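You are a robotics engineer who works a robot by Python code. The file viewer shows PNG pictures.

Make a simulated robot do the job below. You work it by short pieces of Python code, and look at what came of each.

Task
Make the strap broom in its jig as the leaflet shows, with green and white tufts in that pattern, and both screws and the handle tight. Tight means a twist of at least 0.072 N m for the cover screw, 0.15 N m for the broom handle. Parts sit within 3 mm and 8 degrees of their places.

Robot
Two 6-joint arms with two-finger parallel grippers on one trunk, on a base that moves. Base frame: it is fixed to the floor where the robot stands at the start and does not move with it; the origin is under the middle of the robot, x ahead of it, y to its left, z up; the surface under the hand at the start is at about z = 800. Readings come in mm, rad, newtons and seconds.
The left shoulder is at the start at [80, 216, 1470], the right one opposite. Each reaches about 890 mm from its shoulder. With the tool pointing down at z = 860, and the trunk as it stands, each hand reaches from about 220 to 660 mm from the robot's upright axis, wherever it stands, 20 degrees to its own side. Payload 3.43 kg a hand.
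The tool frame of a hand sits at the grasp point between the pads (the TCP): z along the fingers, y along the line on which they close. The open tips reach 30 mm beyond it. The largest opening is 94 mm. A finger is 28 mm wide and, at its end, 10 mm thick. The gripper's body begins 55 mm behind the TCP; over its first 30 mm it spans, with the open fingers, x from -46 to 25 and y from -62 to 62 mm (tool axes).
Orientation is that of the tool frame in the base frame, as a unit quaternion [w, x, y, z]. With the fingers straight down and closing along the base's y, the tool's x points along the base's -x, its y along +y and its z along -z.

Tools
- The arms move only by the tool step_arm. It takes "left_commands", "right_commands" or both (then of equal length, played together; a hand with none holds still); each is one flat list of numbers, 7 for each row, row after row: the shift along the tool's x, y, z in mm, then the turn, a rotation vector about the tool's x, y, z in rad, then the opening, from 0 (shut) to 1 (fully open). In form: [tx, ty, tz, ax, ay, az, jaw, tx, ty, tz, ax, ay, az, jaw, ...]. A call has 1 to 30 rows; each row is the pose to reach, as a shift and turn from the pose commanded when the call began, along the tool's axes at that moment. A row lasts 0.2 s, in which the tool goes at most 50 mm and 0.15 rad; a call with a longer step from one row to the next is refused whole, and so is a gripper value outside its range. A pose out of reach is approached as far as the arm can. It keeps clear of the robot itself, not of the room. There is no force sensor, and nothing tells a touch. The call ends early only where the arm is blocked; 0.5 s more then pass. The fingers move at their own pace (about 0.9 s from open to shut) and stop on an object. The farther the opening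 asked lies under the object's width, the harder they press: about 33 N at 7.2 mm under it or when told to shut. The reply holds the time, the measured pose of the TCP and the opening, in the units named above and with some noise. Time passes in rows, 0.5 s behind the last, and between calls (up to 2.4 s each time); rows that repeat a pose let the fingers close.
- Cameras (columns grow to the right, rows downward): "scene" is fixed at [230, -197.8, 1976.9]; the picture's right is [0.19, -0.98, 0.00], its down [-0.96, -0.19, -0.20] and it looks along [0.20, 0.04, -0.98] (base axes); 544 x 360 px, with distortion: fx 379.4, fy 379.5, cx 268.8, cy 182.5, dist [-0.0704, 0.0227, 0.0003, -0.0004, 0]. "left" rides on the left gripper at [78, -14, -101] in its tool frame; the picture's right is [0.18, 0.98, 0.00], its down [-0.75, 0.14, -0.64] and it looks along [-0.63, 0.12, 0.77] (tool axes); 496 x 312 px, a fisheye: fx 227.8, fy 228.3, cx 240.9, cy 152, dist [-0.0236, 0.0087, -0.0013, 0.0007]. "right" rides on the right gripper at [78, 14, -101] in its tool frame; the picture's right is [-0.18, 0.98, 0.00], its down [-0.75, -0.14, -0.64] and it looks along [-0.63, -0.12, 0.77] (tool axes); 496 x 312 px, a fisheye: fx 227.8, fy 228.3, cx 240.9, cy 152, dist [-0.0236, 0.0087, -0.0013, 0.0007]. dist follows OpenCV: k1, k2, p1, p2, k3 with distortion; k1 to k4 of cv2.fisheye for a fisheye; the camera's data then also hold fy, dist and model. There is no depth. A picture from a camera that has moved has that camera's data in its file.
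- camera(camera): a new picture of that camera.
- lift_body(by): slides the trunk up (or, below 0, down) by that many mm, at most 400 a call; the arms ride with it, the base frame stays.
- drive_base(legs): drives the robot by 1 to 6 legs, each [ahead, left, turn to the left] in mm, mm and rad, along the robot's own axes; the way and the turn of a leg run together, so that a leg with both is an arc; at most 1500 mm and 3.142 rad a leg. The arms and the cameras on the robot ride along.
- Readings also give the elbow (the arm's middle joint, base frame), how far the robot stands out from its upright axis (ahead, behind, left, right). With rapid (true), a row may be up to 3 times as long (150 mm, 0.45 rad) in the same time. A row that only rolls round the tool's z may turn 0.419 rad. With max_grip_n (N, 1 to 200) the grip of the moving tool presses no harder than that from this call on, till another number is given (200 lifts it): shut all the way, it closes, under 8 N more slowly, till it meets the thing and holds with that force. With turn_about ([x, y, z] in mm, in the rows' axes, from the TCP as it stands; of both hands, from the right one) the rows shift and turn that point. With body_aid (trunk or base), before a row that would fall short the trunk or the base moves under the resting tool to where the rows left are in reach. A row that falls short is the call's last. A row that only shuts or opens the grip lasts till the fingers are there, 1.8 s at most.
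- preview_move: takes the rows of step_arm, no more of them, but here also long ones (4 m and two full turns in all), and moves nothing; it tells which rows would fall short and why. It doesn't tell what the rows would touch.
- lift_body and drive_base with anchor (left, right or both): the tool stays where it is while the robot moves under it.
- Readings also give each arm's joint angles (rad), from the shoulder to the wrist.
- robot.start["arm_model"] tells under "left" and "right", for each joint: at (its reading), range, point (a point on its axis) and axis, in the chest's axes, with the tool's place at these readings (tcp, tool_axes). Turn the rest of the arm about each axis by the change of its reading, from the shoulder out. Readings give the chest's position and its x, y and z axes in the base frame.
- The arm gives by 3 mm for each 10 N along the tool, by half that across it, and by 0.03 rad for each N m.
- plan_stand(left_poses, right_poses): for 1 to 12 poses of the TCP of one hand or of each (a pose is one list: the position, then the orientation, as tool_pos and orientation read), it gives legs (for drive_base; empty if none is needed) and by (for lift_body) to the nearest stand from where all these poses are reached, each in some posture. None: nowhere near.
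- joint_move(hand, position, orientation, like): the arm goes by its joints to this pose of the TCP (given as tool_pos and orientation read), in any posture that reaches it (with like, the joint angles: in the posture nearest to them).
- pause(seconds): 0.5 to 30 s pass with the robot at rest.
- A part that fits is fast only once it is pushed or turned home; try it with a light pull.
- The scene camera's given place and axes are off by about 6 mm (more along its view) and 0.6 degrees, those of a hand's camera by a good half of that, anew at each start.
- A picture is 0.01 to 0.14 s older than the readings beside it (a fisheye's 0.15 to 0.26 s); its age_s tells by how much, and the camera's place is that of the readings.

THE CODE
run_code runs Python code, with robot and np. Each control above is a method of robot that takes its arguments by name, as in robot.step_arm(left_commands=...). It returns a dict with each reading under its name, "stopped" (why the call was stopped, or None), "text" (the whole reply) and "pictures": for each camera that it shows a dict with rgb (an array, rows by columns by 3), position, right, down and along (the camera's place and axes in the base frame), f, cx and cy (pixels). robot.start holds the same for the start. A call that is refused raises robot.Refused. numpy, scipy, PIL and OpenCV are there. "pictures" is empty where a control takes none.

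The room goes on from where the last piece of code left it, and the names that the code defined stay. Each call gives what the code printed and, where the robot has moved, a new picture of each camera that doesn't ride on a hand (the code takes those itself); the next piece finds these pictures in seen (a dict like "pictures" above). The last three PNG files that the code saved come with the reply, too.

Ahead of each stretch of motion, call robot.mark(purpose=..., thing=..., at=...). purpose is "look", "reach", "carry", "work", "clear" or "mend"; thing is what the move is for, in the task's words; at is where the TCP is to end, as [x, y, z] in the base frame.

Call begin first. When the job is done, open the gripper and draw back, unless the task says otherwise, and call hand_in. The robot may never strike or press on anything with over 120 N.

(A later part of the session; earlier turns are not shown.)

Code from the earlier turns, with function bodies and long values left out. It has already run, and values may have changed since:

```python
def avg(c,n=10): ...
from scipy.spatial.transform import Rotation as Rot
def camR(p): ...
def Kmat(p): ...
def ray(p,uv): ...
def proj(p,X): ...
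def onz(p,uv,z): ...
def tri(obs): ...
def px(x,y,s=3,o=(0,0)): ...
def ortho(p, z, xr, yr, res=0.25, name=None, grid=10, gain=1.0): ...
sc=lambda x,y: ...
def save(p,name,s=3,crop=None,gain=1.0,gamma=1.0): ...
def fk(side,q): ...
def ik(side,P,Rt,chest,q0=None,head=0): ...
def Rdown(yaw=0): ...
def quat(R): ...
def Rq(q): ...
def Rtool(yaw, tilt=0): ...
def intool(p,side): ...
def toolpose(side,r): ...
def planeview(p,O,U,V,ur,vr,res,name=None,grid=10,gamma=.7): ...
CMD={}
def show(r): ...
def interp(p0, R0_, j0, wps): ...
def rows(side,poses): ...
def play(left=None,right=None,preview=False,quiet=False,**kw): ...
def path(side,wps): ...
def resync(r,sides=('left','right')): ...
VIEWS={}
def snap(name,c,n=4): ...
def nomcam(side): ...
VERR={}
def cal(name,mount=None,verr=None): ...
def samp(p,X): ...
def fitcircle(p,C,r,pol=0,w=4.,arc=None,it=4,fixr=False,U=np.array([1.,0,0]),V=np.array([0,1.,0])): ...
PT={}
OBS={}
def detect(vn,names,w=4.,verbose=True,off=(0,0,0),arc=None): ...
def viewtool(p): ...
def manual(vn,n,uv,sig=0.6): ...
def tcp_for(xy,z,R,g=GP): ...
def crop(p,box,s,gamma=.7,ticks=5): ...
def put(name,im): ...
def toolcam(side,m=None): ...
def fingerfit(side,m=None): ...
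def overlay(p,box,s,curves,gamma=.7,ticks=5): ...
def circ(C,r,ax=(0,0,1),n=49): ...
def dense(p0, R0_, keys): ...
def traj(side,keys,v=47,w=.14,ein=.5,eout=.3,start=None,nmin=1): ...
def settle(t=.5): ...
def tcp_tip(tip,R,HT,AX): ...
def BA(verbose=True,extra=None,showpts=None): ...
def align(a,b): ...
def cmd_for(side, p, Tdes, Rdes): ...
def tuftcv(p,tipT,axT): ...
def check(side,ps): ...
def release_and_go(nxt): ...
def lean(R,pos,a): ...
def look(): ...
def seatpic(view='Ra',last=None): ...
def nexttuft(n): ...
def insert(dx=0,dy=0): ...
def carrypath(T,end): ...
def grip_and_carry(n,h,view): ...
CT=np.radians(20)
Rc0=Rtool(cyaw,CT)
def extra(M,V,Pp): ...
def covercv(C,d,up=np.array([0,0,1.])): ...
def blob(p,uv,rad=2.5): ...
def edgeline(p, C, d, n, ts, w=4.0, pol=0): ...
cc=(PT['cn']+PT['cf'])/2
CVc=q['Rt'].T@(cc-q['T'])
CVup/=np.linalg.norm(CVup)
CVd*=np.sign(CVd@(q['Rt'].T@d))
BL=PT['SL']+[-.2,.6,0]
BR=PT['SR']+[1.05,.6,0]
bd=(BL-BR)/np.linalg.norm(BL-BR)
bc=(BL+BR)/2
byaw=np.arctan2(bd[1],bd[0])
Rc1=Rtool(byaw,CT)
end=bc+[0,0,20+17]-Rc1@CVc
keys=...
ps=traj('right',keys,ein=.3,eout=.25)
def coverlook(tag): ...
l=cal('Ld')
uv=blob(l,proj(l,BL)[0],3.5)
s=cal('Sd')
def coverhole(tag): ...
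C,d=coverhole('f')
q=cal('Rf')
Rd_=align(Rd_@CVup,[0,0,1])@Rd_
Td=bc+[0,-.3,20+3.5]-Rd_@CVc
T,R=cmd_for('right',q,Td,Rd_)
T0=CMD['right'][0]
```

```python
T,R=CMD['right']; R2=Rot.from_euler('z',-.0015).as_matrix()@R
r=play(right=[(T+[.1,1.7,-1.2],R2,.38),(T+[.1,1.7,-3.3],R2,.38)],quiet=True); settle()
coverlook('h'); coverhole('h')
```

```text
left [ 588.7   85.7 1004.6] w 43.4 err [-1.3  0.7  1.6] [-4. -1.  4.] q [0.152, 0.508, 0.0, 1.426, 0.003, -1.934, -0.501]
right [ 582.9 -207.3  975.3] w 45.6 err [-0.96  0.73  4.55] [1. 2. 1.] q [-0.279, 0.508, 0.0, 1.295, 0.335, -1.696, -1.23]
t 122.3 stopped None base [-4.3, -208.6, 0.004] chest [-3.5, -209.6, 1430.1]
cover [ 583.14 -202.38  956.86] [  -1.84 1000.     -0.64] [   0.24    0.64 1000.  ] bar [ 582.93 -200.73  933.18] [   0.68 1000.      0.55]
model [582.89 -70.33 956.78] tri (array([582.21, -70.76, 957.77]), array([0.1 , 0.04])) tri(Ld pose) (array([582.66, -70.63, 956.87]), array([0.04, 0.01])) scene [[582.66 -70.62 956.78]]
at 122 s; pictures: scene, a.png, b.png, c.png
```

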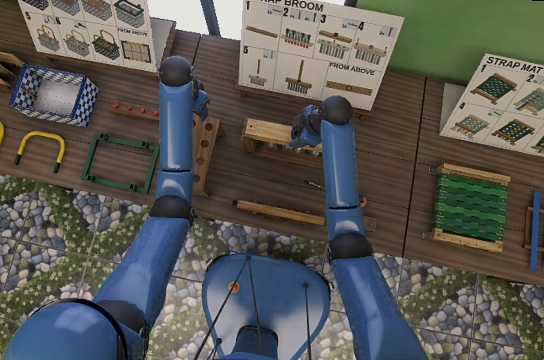

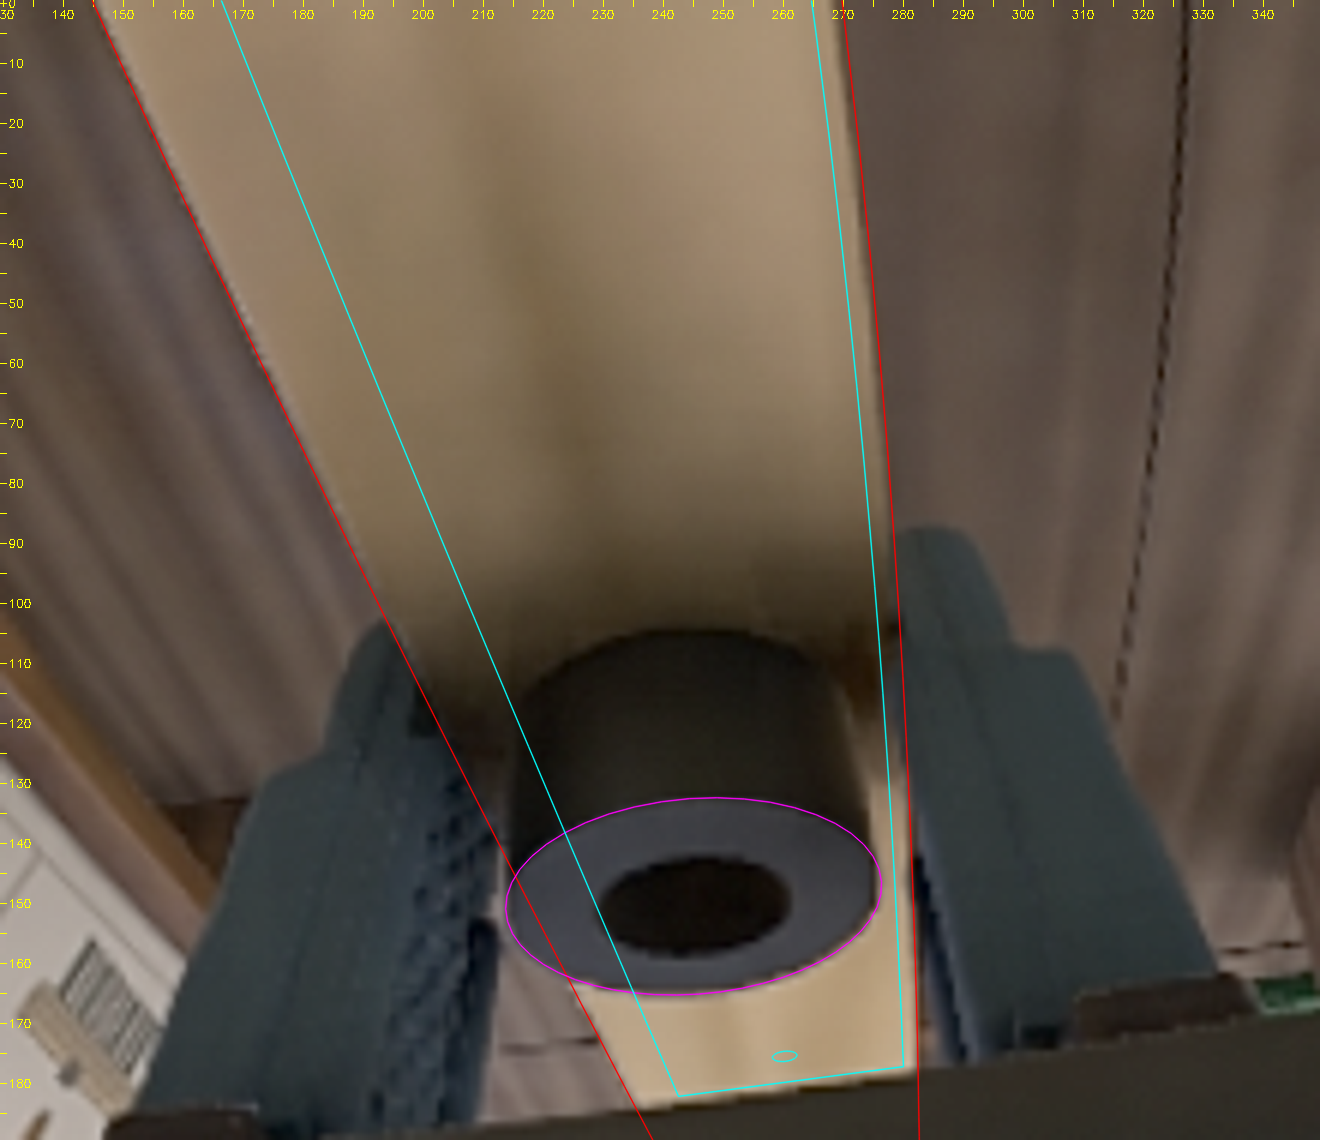

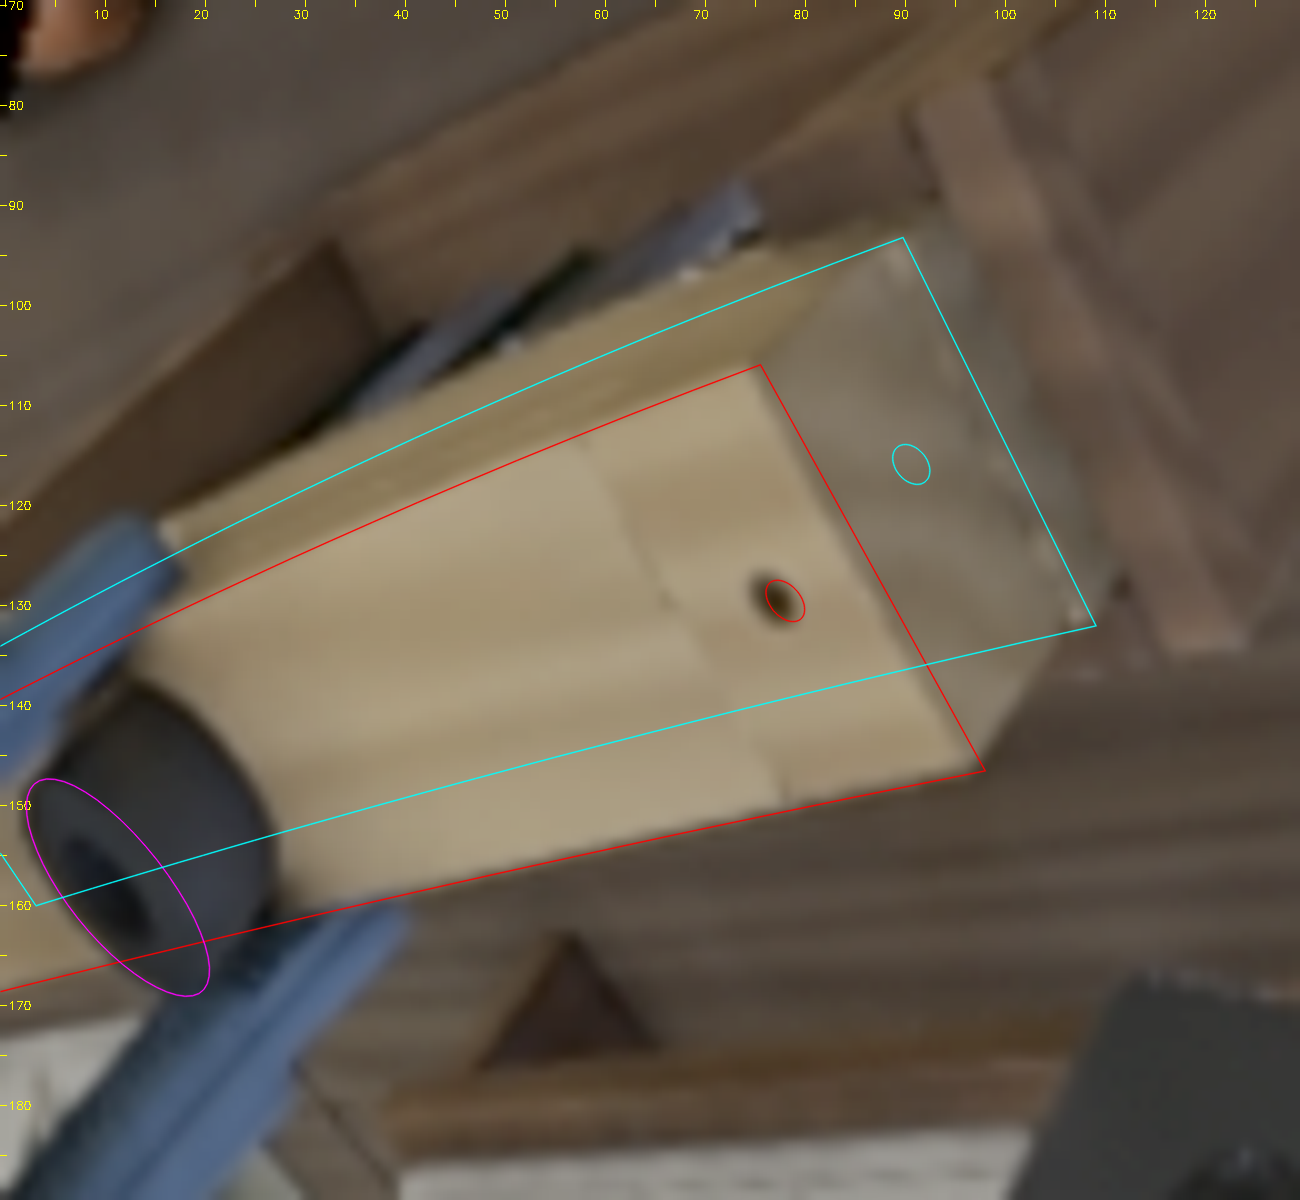

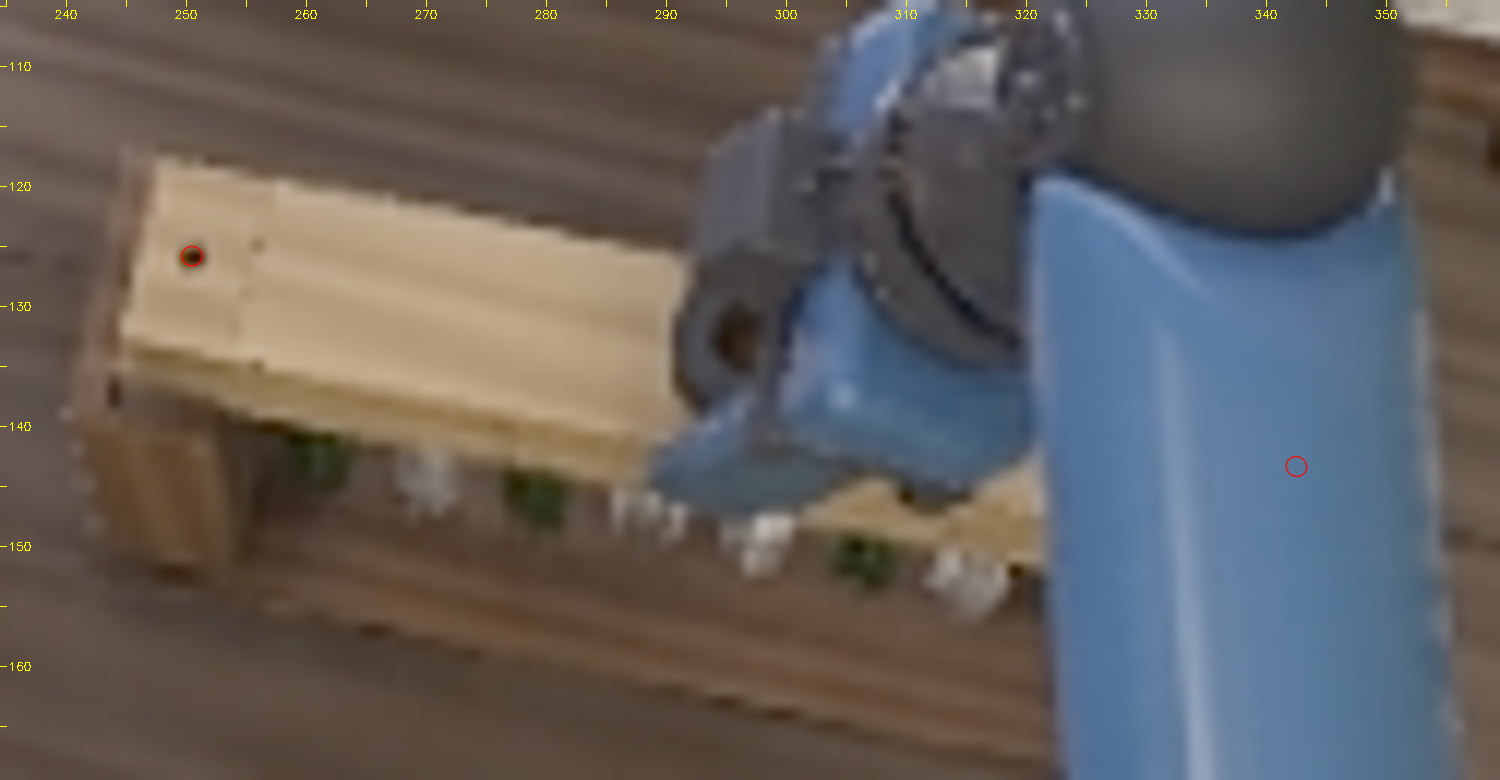

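```python
l=cal('Lf'); top=onz(l,(93,155.5),971.3)[0]; dd=ray(l,(103.3,138.7))[0]; t=((top-l['position'])[:2]@dd[:2])/(dd[:2]@dd[:2]); print(top,l['position']+t*dd)
T,R=CMD['right']
robot.mark(purpose='carry',thing='cover',at=[583,-205.5,975.3])
r=play(right=[(T+[0,0,4.6],R,.38)],quiet=True); settle()
coverlook('i'); coverhole('i')
```

```text
[605.78 -52.59 971.3 ] [605.15 -52.97 947.02]
left [ 590.7   87.  1003.4] w 43.4 err [0.7 2.  0.4] [-4. -1.  4.] q [0.152, 0.508, 0.0, 1.426, 0.003, -1.934, -0.501]
right [ 583.5 -206.8  975.3] w 45.6 err [-0.36  1.23 -0.05] [1. 2. 1.] q [-0.281, 0.508, 0.0, 1.3, 0.333, -1.7, -1.225]
t 123.6 stopped None base [-4.3, -208.6, 0.004] chest [-1.6, -209.8, 1429.2]
cover [ 583.34 -201.73  957.41] [  -2.31 1000.      0.02] [   1.22   -0.01 1000.  ] bar [ 582.93 -200.73  933.18] [   0.68 1000.      0.55]
model [583.03 -69.68 957.42] tri (array([583.39, -69.13, 957.91]), array([0.31, 0.11])) tri(Ld pose) (array([582.43, -69.31, 958.56]), array([0.42, 0.14])) scene [[583.24 -69.11 957.42]]
at 124 s; pictures: scene, a.png, b.png, c.png
```

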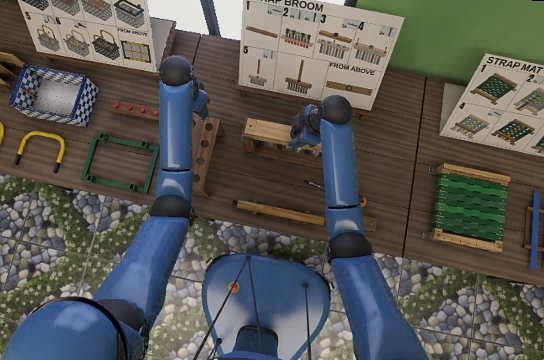

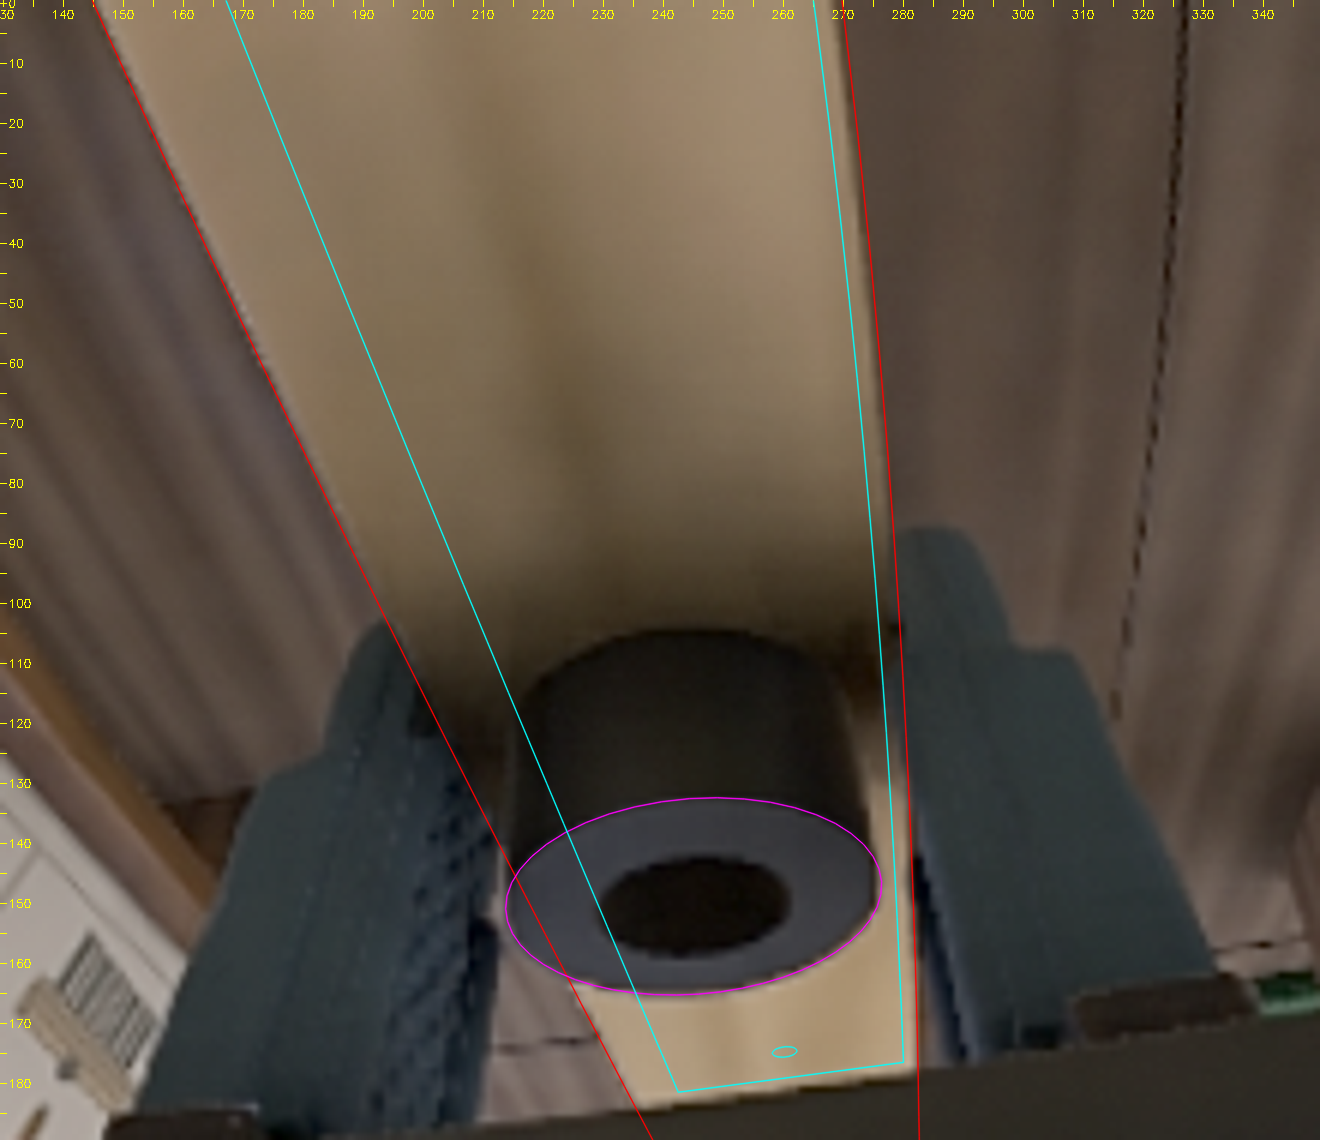

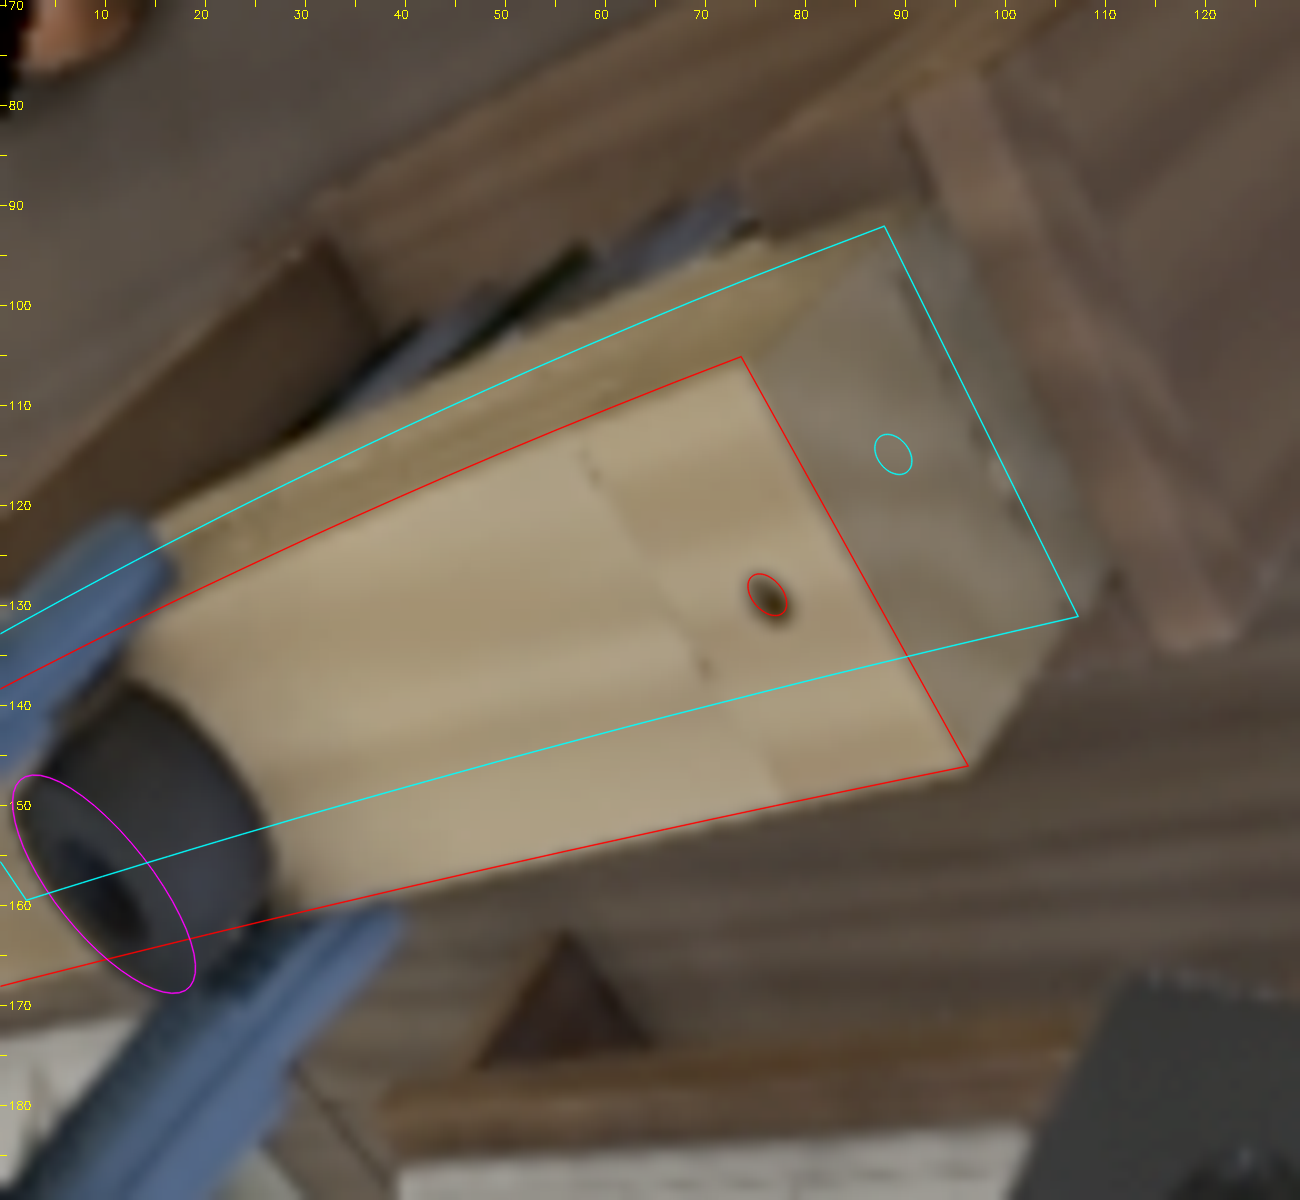

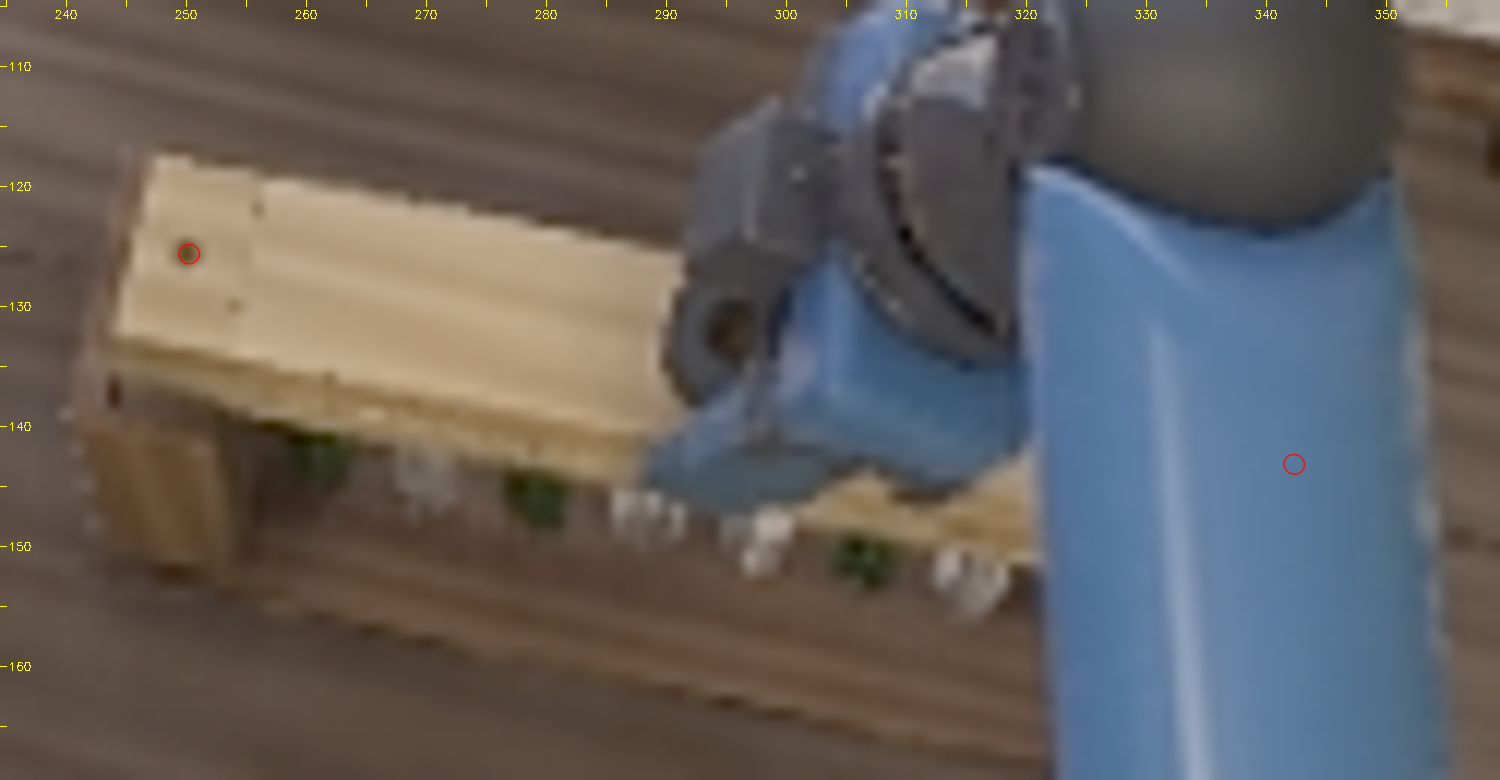

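```python
T,R=CMD['right']; T=T+[-.2,.1,-1.3]
robot.mark(purpose='clear',thing='cover',at=list(T+[0,0,45]))
play(right=[(T,R,.38),(T,R,.72)],quiet=True)
STL=np.radians(10); Rs0=Rtool(0,STL); GS=np.array([2.5,0,27.])
pre=tcp_for(PT['ka'],872,Rs0,GS)-[0,1.2,0]
ps=traj('right',[(T+[0,0,55],R,.72,25),([450,-360,975],Rtool(.5,STL),.26,70),(pre+[0,0,25],Rs0,.26,15),(pre,Rs0,.26)],eout=.2); assert check('right',ps)
robot.mark(purpose='reach',thing='cover screw',at=list(pre-[0,0,20]))
r=play(right=ps,quiet=True); settle()
snap('Rj','right',6); snap('Sj','scene',10); snap('Lj','left',5)
s=cal('Sj'); print([onz(s,blob(s,proj(s,X+[0,0,24])[0],2.2),957.2)[0] for X in (BL,BR)],BL,BR)
put('a.png',crop(VIEWS['Rj'],(130,30,330,150),8)); put('b.png',crop(VIEWS['Sj'],(235,105,360,170),12)); put('c.png',crop(VIEWS['Lj'],(0,70,130,190),8))
```

```text
rows 15 margins [1.59 0.94 0.55 2.53 0.14 1.79] err 0.0 q end [ 0.01 -0.21  0.    1.91  0.   -1.53 -0.01]
left [ 590.5   86.8 1003.2] w 43.4 err [0.5 1.8 0.2] [-4. -1.  4.] q [0.152, 0.508, 0.0, 1.426, 0.003, -1.932, -0.501]
right [ 393.4 -427.7  870. ] w 24.7 err [-0.78 -0.53 -2.  ] [4. 0. 0.] q [0.017, -0.213, 0.0, 1.916, 0.003, -1.529, -0.012]
t 128.5 stopped None base [-4.3, -208.6, 0.004] chest [-2.0, -209.9, 1429.2]
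[array([583.15, -69.  , 957.2 ]), array([ 583.65, -333.29,  957.2 ])] [583.02 -68.68 933.26] [ 582.84 -332.78  933.11]
at 128 s; pictures: scene, a.png, b.png, c.png
```

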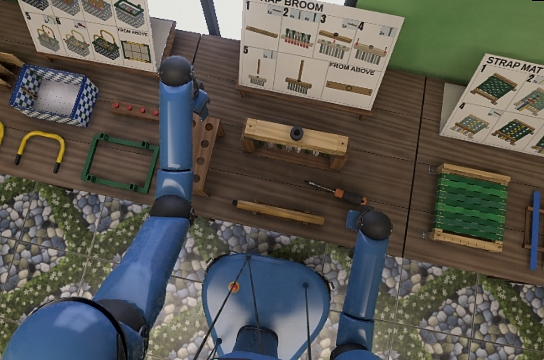

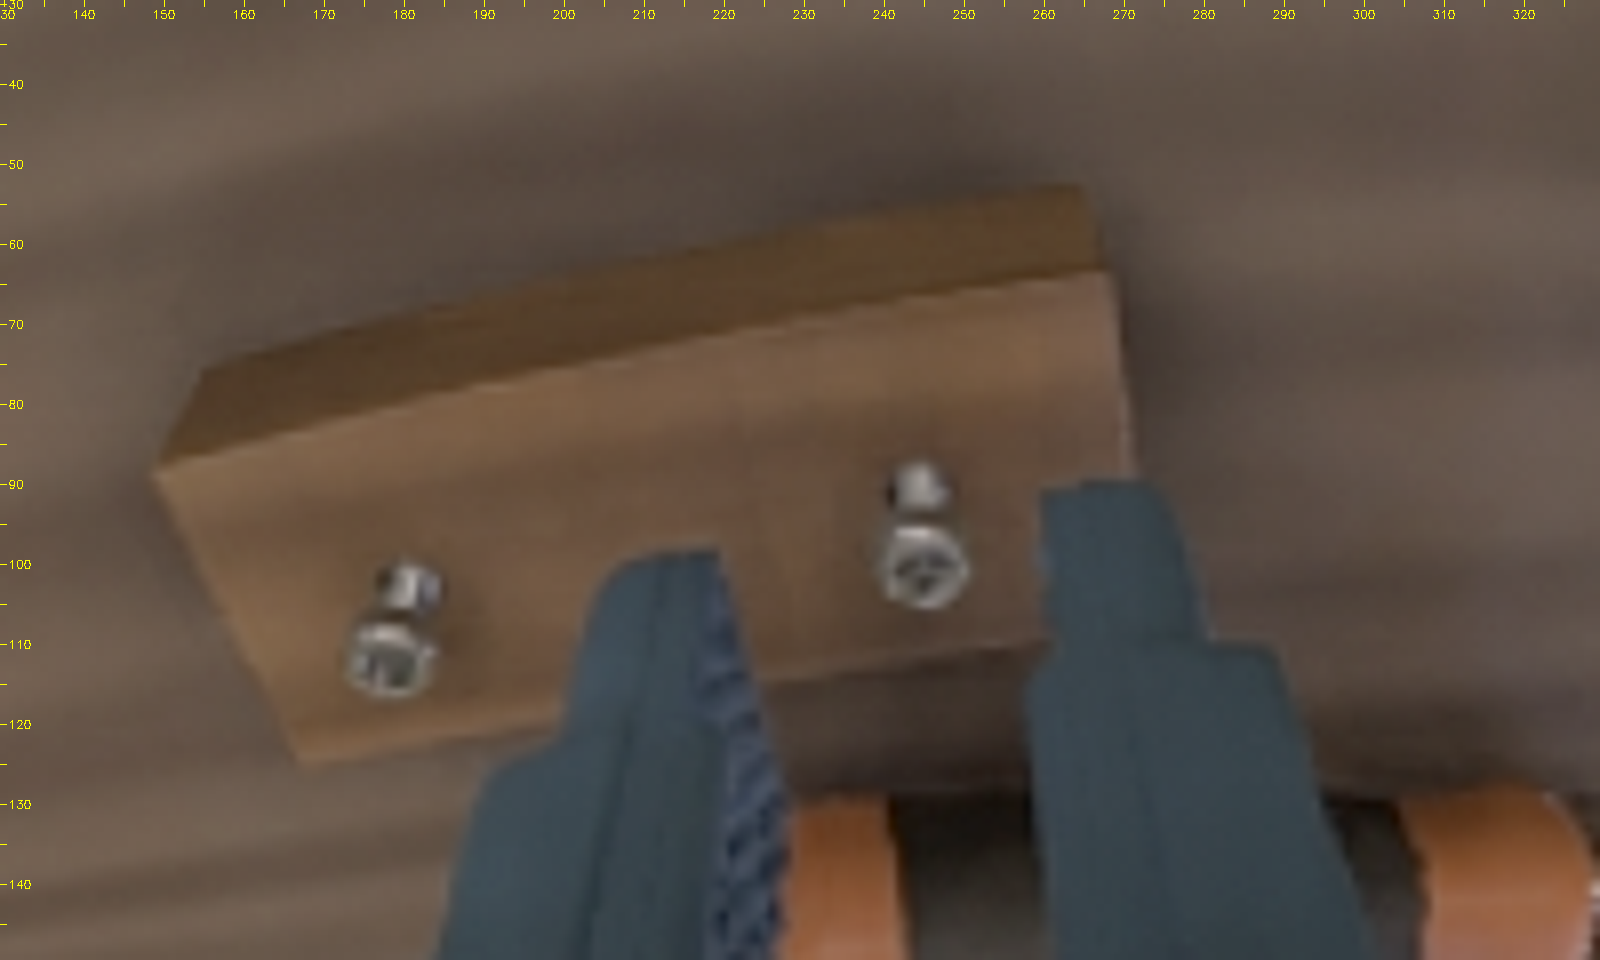

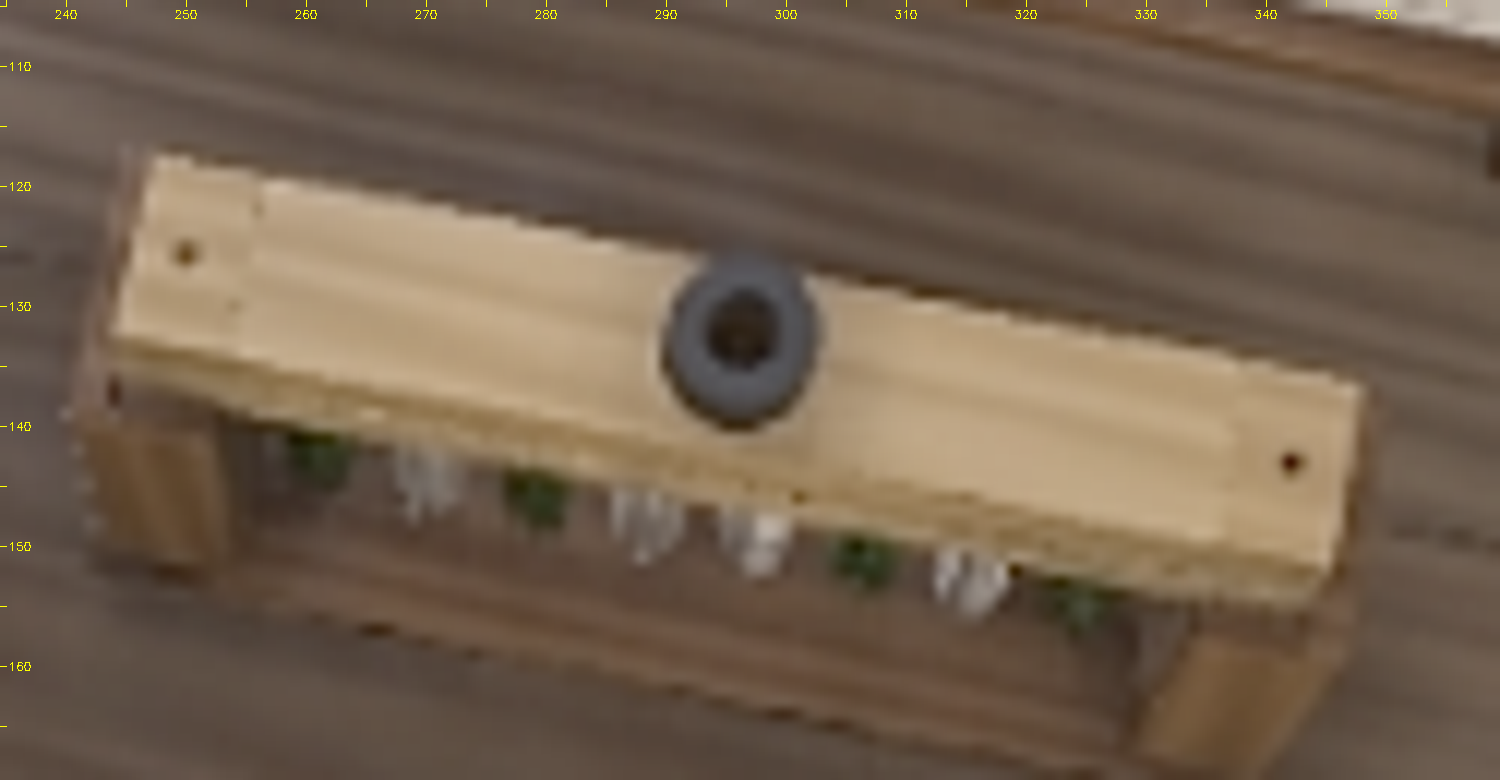

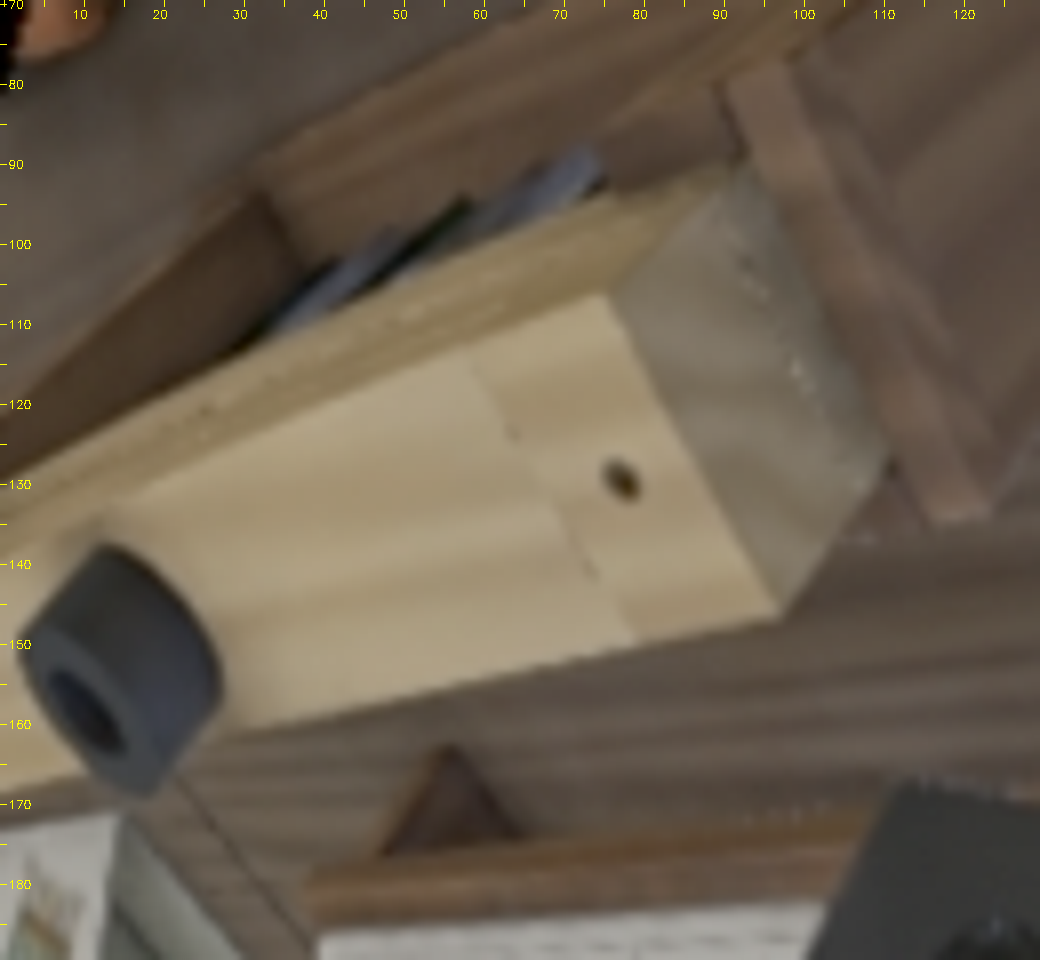

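```python
manual('Rj','ka',(245.1,100.7),.4); manual('Rj','kb',(178.2,112.5),.4); manual('Rj','hc2',(167.2,125.4),.4)
PT['hc3']=np.array([376,-406,815.]); PT['hc4']=np.array([376,-496,815.])
manual('Rj','hc3',(268.6,63.2),.4); manual('Rj','hc4',(148.7,88.4),.4); manual('R0','hc3',(166,20.2),.4); manual('R0','hc4',(108.5,42),.4); manual('L6','hc3',(128.3,49.6),.6)
BA(False,extra); print(VERR['Rj'],[PT[n] for n in ('ka','kb','hc1','hc2','hc3','hc4')],fingerfit('right'))
q=cal('Rj'); print('actual-cmd',q['T']-q['cmd'][0])
zt=np.mean([PT[n][2] for n in ('hc1','hc2','hc3','hc4')])
dd=ray(q,(264.9,52.5))[0]; print('table',q['position']+dd*(PT['hc3'][0]-q['position'][0])/dd[0])
print('hole',onz(q,(244.3,90.3),zt),onz(q,(180.5,103),zt))
cv=[]
for n in ('ka','kb'):
    P_=PT[n]; cv+=[(circ(P_,4),(255,0,0)),(circ(P_-[0,0,3],4),(255,128,0)),(circ([P_[0],P_[1],zt],2),(0,255,255))]
put('a.png',np.hstack([overlay(q,(228,78,262,115),20,cv),overlay(q,(162,90,196,127),20,cv)]))
put('b.png',crop(VIEWS['L6'],(410,195,460,235),20))
```

```text
[-0.13 -0.42 -0.23 -0.    0.    0.  ] [array([ 396.48, -425.9 ,  827.47]), array([ 396.21, -475.99,  827.39]), array([ 416.21, -405.83,  815.19]), array([ 416.34, -496.26,  815.19]), array([ 377.22, -405.68,  814.6 ]), array([ 377.19, -496.34,  814.19])] [ 15.67   0.09  29.96 -11.43]
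actual-cmd [-0.57 -1.13 -2.13]
table [ 377.22 -405.87  795.96]
hole [[ 396.53 -425.92  814.79]] [[ 396.91 -476.51  814.79]]
at 128 s; pictures: a.png, b.png
```

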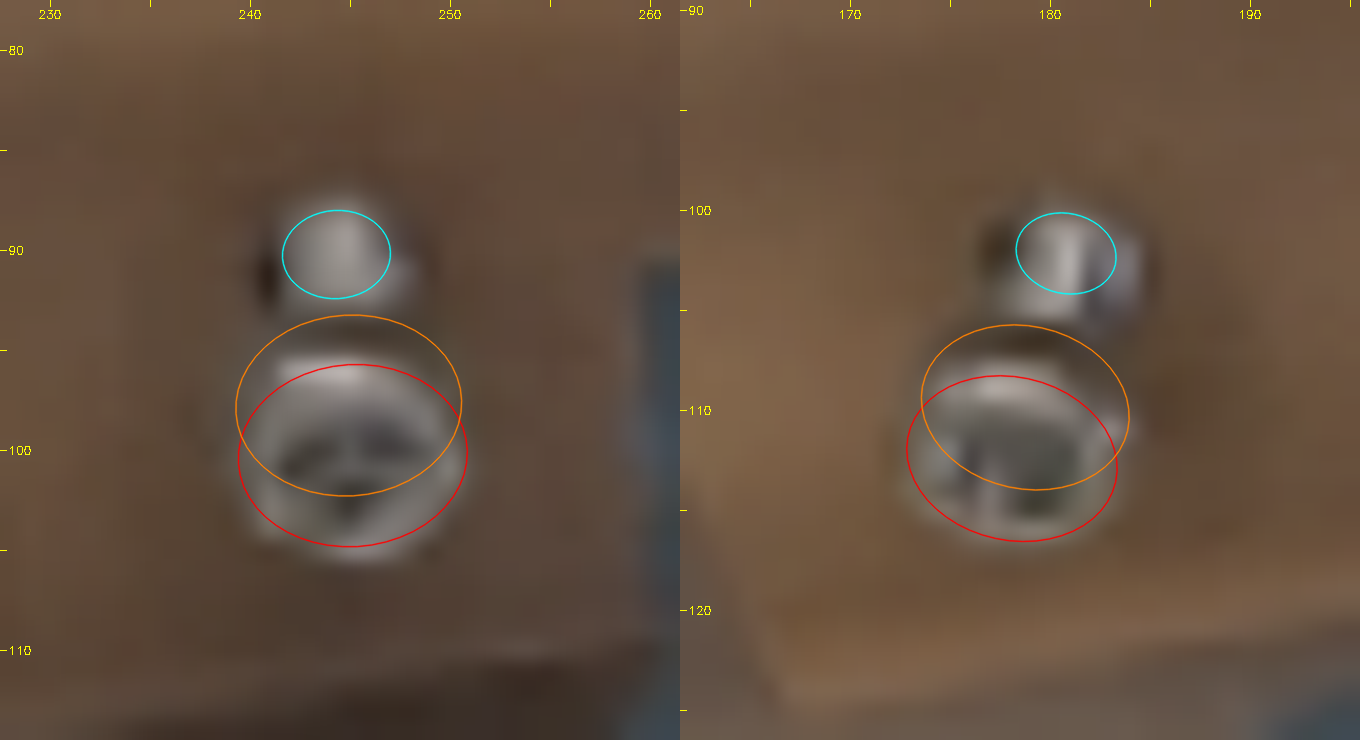

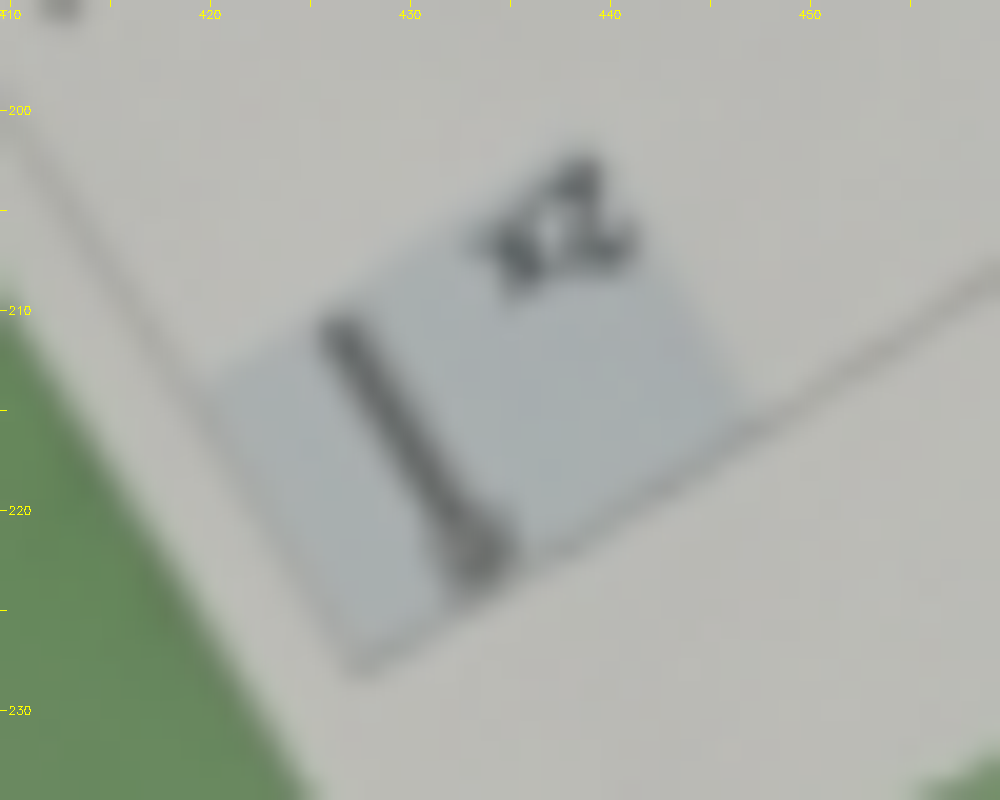

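```python
GS=np.array([6,0,27.]); q=cal('Rj')
T=tcp_for(PT['ka'],853.0,Rs0,GS)-(q['T']-q['cmd'][0])*[.7,.7,.6]
r=play(right=[(T+[0,0,5],Rs0,.2),(T,Rs0,.2)])
assert 851<r['right_tool_pos'][2]<854.6 and abs(r['right_tool_pos'][1]-PT['ka'][1])<1.6
r=play(right=[(T,Rs0,0)])
snap('Rk','right',6); q=cal('Rk')
cv=[]
for n in ('ka',):
    P_=PT[n]; cv+=[(circ(P_,4),(255,0,0)),(circ(P_-[0,0,3],4),(255,128,0)),(circ([P_[0],P_[1],zt],2),(0,255,255))]
put('a.png',np.hstack([overlay(q,(210,70,275,135),13,cv),crop(q,(210,70,275,135),13)]))
```

```text
left [ 590.6   86.8 1003.2] w 43.4 err [0.6 1.8 0.2] [-4. -1.  4.] q [0.152, 0.508, 0.0, 1.426, 0.003, -1.932, -0.501]
right [ 399.6 -425.   854.5] w 19.3 err [1.5  0.11 0.22] [0. 2. 0.] q [0.009, -0.197, 0.0, 1.85, 0.002, -1.48, -0.003]
t 129.7 stopped None base [-4.3, -208.6, 0.004] chest [-1.8, -209.9, 1429.2]
left [ 590.4   86.8 1003.3] w 43.4 err [0.4 1.8 0.3] [-4. -1.  4.] q [0.152, 0.508, 0.0, 1.426, 0.003, -1.932, -0.501]
right [ 397.7 -425.8  853.5] w 7.8 err [-0.4  -0.69 -0.78] [0. 2. 0.] q [0.009, -0.199, 0.0, 1.852, 0.002, -1.482, -0.003]
t 130.3 stopped None base [-4.3, -208.6, 0.004] chest [-2.1, -209.9, 1429.2]
at 130 s; pictures: scene, a.png
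```

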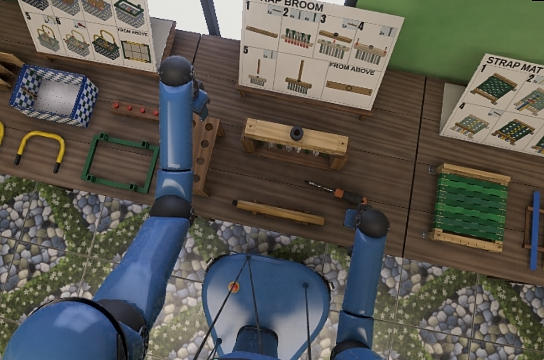

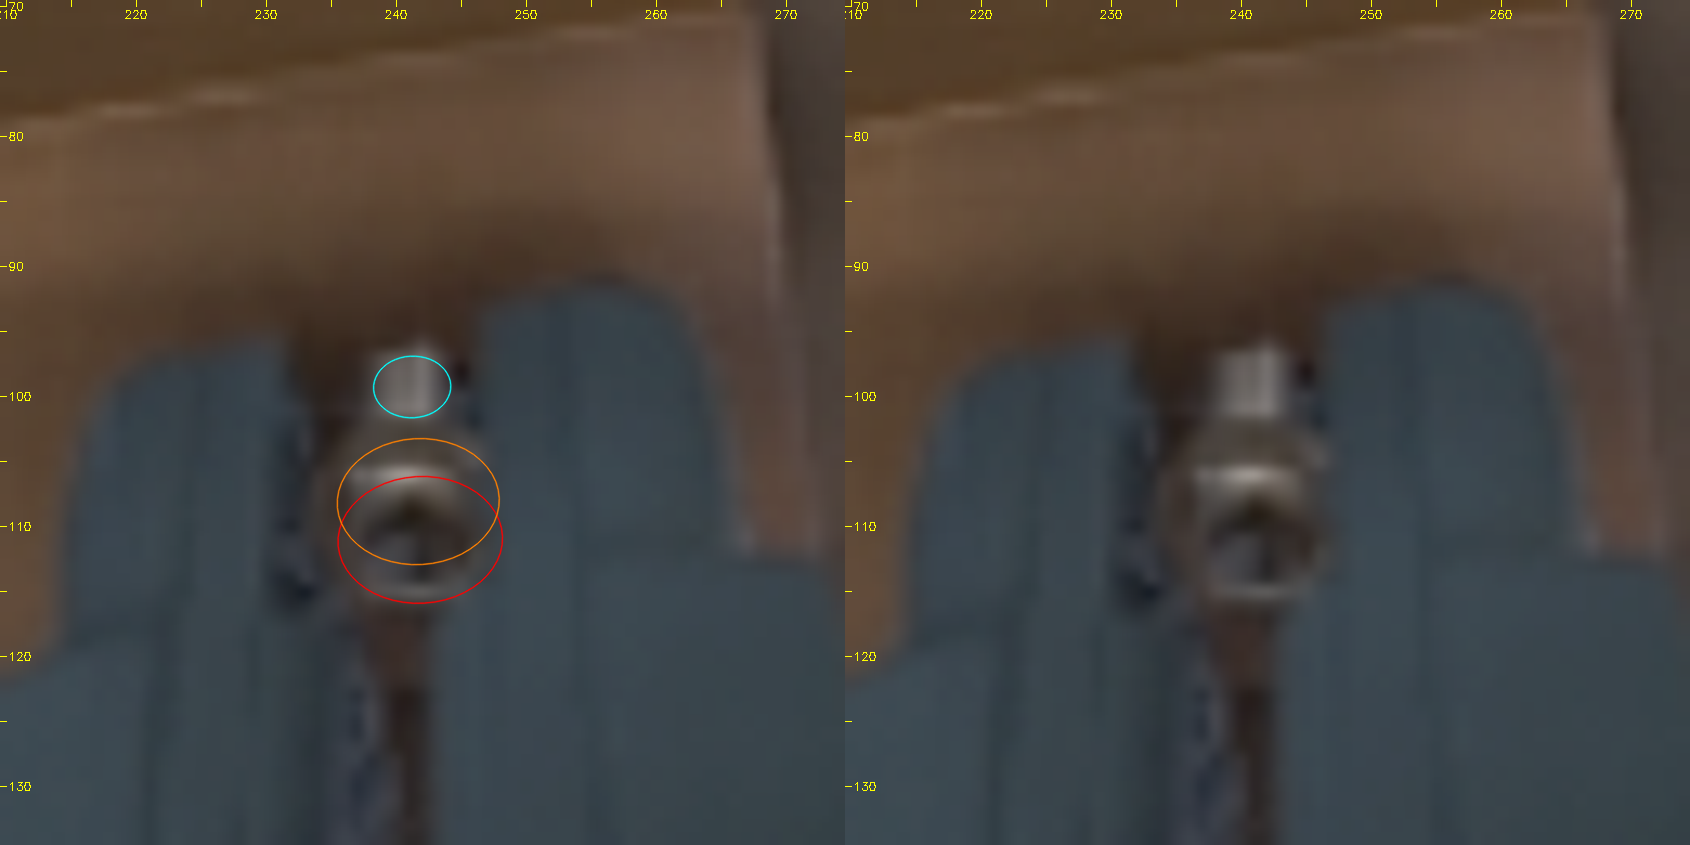

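```python
q=cal('Rk'); SH=q['Rt'].T@(PT['ka']-q['T']); SH[1]=0; SA=q['Rt'].T@np.array([0,0,-1.]); SA[1]=0; SLEN=31.3; print(SH,SA)
CL=np.array([583.2,-69.05,957.2]); CR=np.array([583.6,-333.2,957.2])
T=CMD['right'][0]; end=CL+[0,0,6]-Rs0@(SH+SA*SLEN)-[0,1.5,0]; print(end)
up=[(T+[0,0,d],Rs0,0) for d in (6,18,36)]
ps=up+traj('right',[([440,-380,990],Rs0,0,60),([510,-150,1035],Rs0,0,60),(end+[0,0,12],Rs0,0,15),(end,Rs0,0)],start=(up[-1][0],Rs0),ein=.7,eout=.2); assert check('right',ps)
play(right=ps,preview=True)
robot.mark(purpose='carry',thing='cover screw',at=list(end-[0,0,30]))
r=play(right=ps,quiet=True); settle()
def screwlook(tag,hole,left=True):
    snap('R'+tag,'right',6); q=cal('R'+tag); H=q['T']+q['Rt']@SH; A=q['Rt']@SA; print('tip model',H+A*SLEN,A*1000)
    cv=[(circ(H,4,A),(255,0,0)),(circ(H+A*SLEN,2,A),(255,0,255)),(circ(hole,2.4),(0,255,255))]
    ims=[overlay(q,(222,60,262,122),16,cv),crop(q,(222,60,262,122),16)]
    if left:
        snap('L'+tag,'left',6); ims.append(overlay(cal('L'+tag),(52,110,92,172),16,cv))
    put('a.png',np.hstack(ims))
screwlook('l',CL); save(VIEWS['Rl'],'b.png',2,gamma=.7)
```

```text
[ 5.93  0.   25.2 ] [0.17 0.   0.99]
[ 584.59  -70.55 1020.34]
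rows 15 margins [1.23 0.95 0.5  2.76 0.05 2.37] err 0.0 q end [-0.64  0.74  0.    1.05 -0.1  -1.65  0.63]
every row is in reach
left [ 590.    85.4 1003.4] w 43.4 err [0.  0.4 0.4] [-4. -1.  4.] q [0.152, 0.508, 0.0, 1.426, 0.003, -1.932, -0.501]
right [ 582.7  -70.7 1020.2] w 7.7 err [-1.89 -0.15 -0.14] [0. 2. 0.] q [-0.642, 0.73, 0.0, 1.075, -0.103, -1.667, 0.63]
t 134.3 stopped None base [-4.3, -208.6, 0.004] chest [-1.1, -209.1, 1429.4]
tip model [581.32 -70.86 962.72] [    0.21     1.13 -1000.  ]
at 134 s; pictures: scene, a.png, b.png
```

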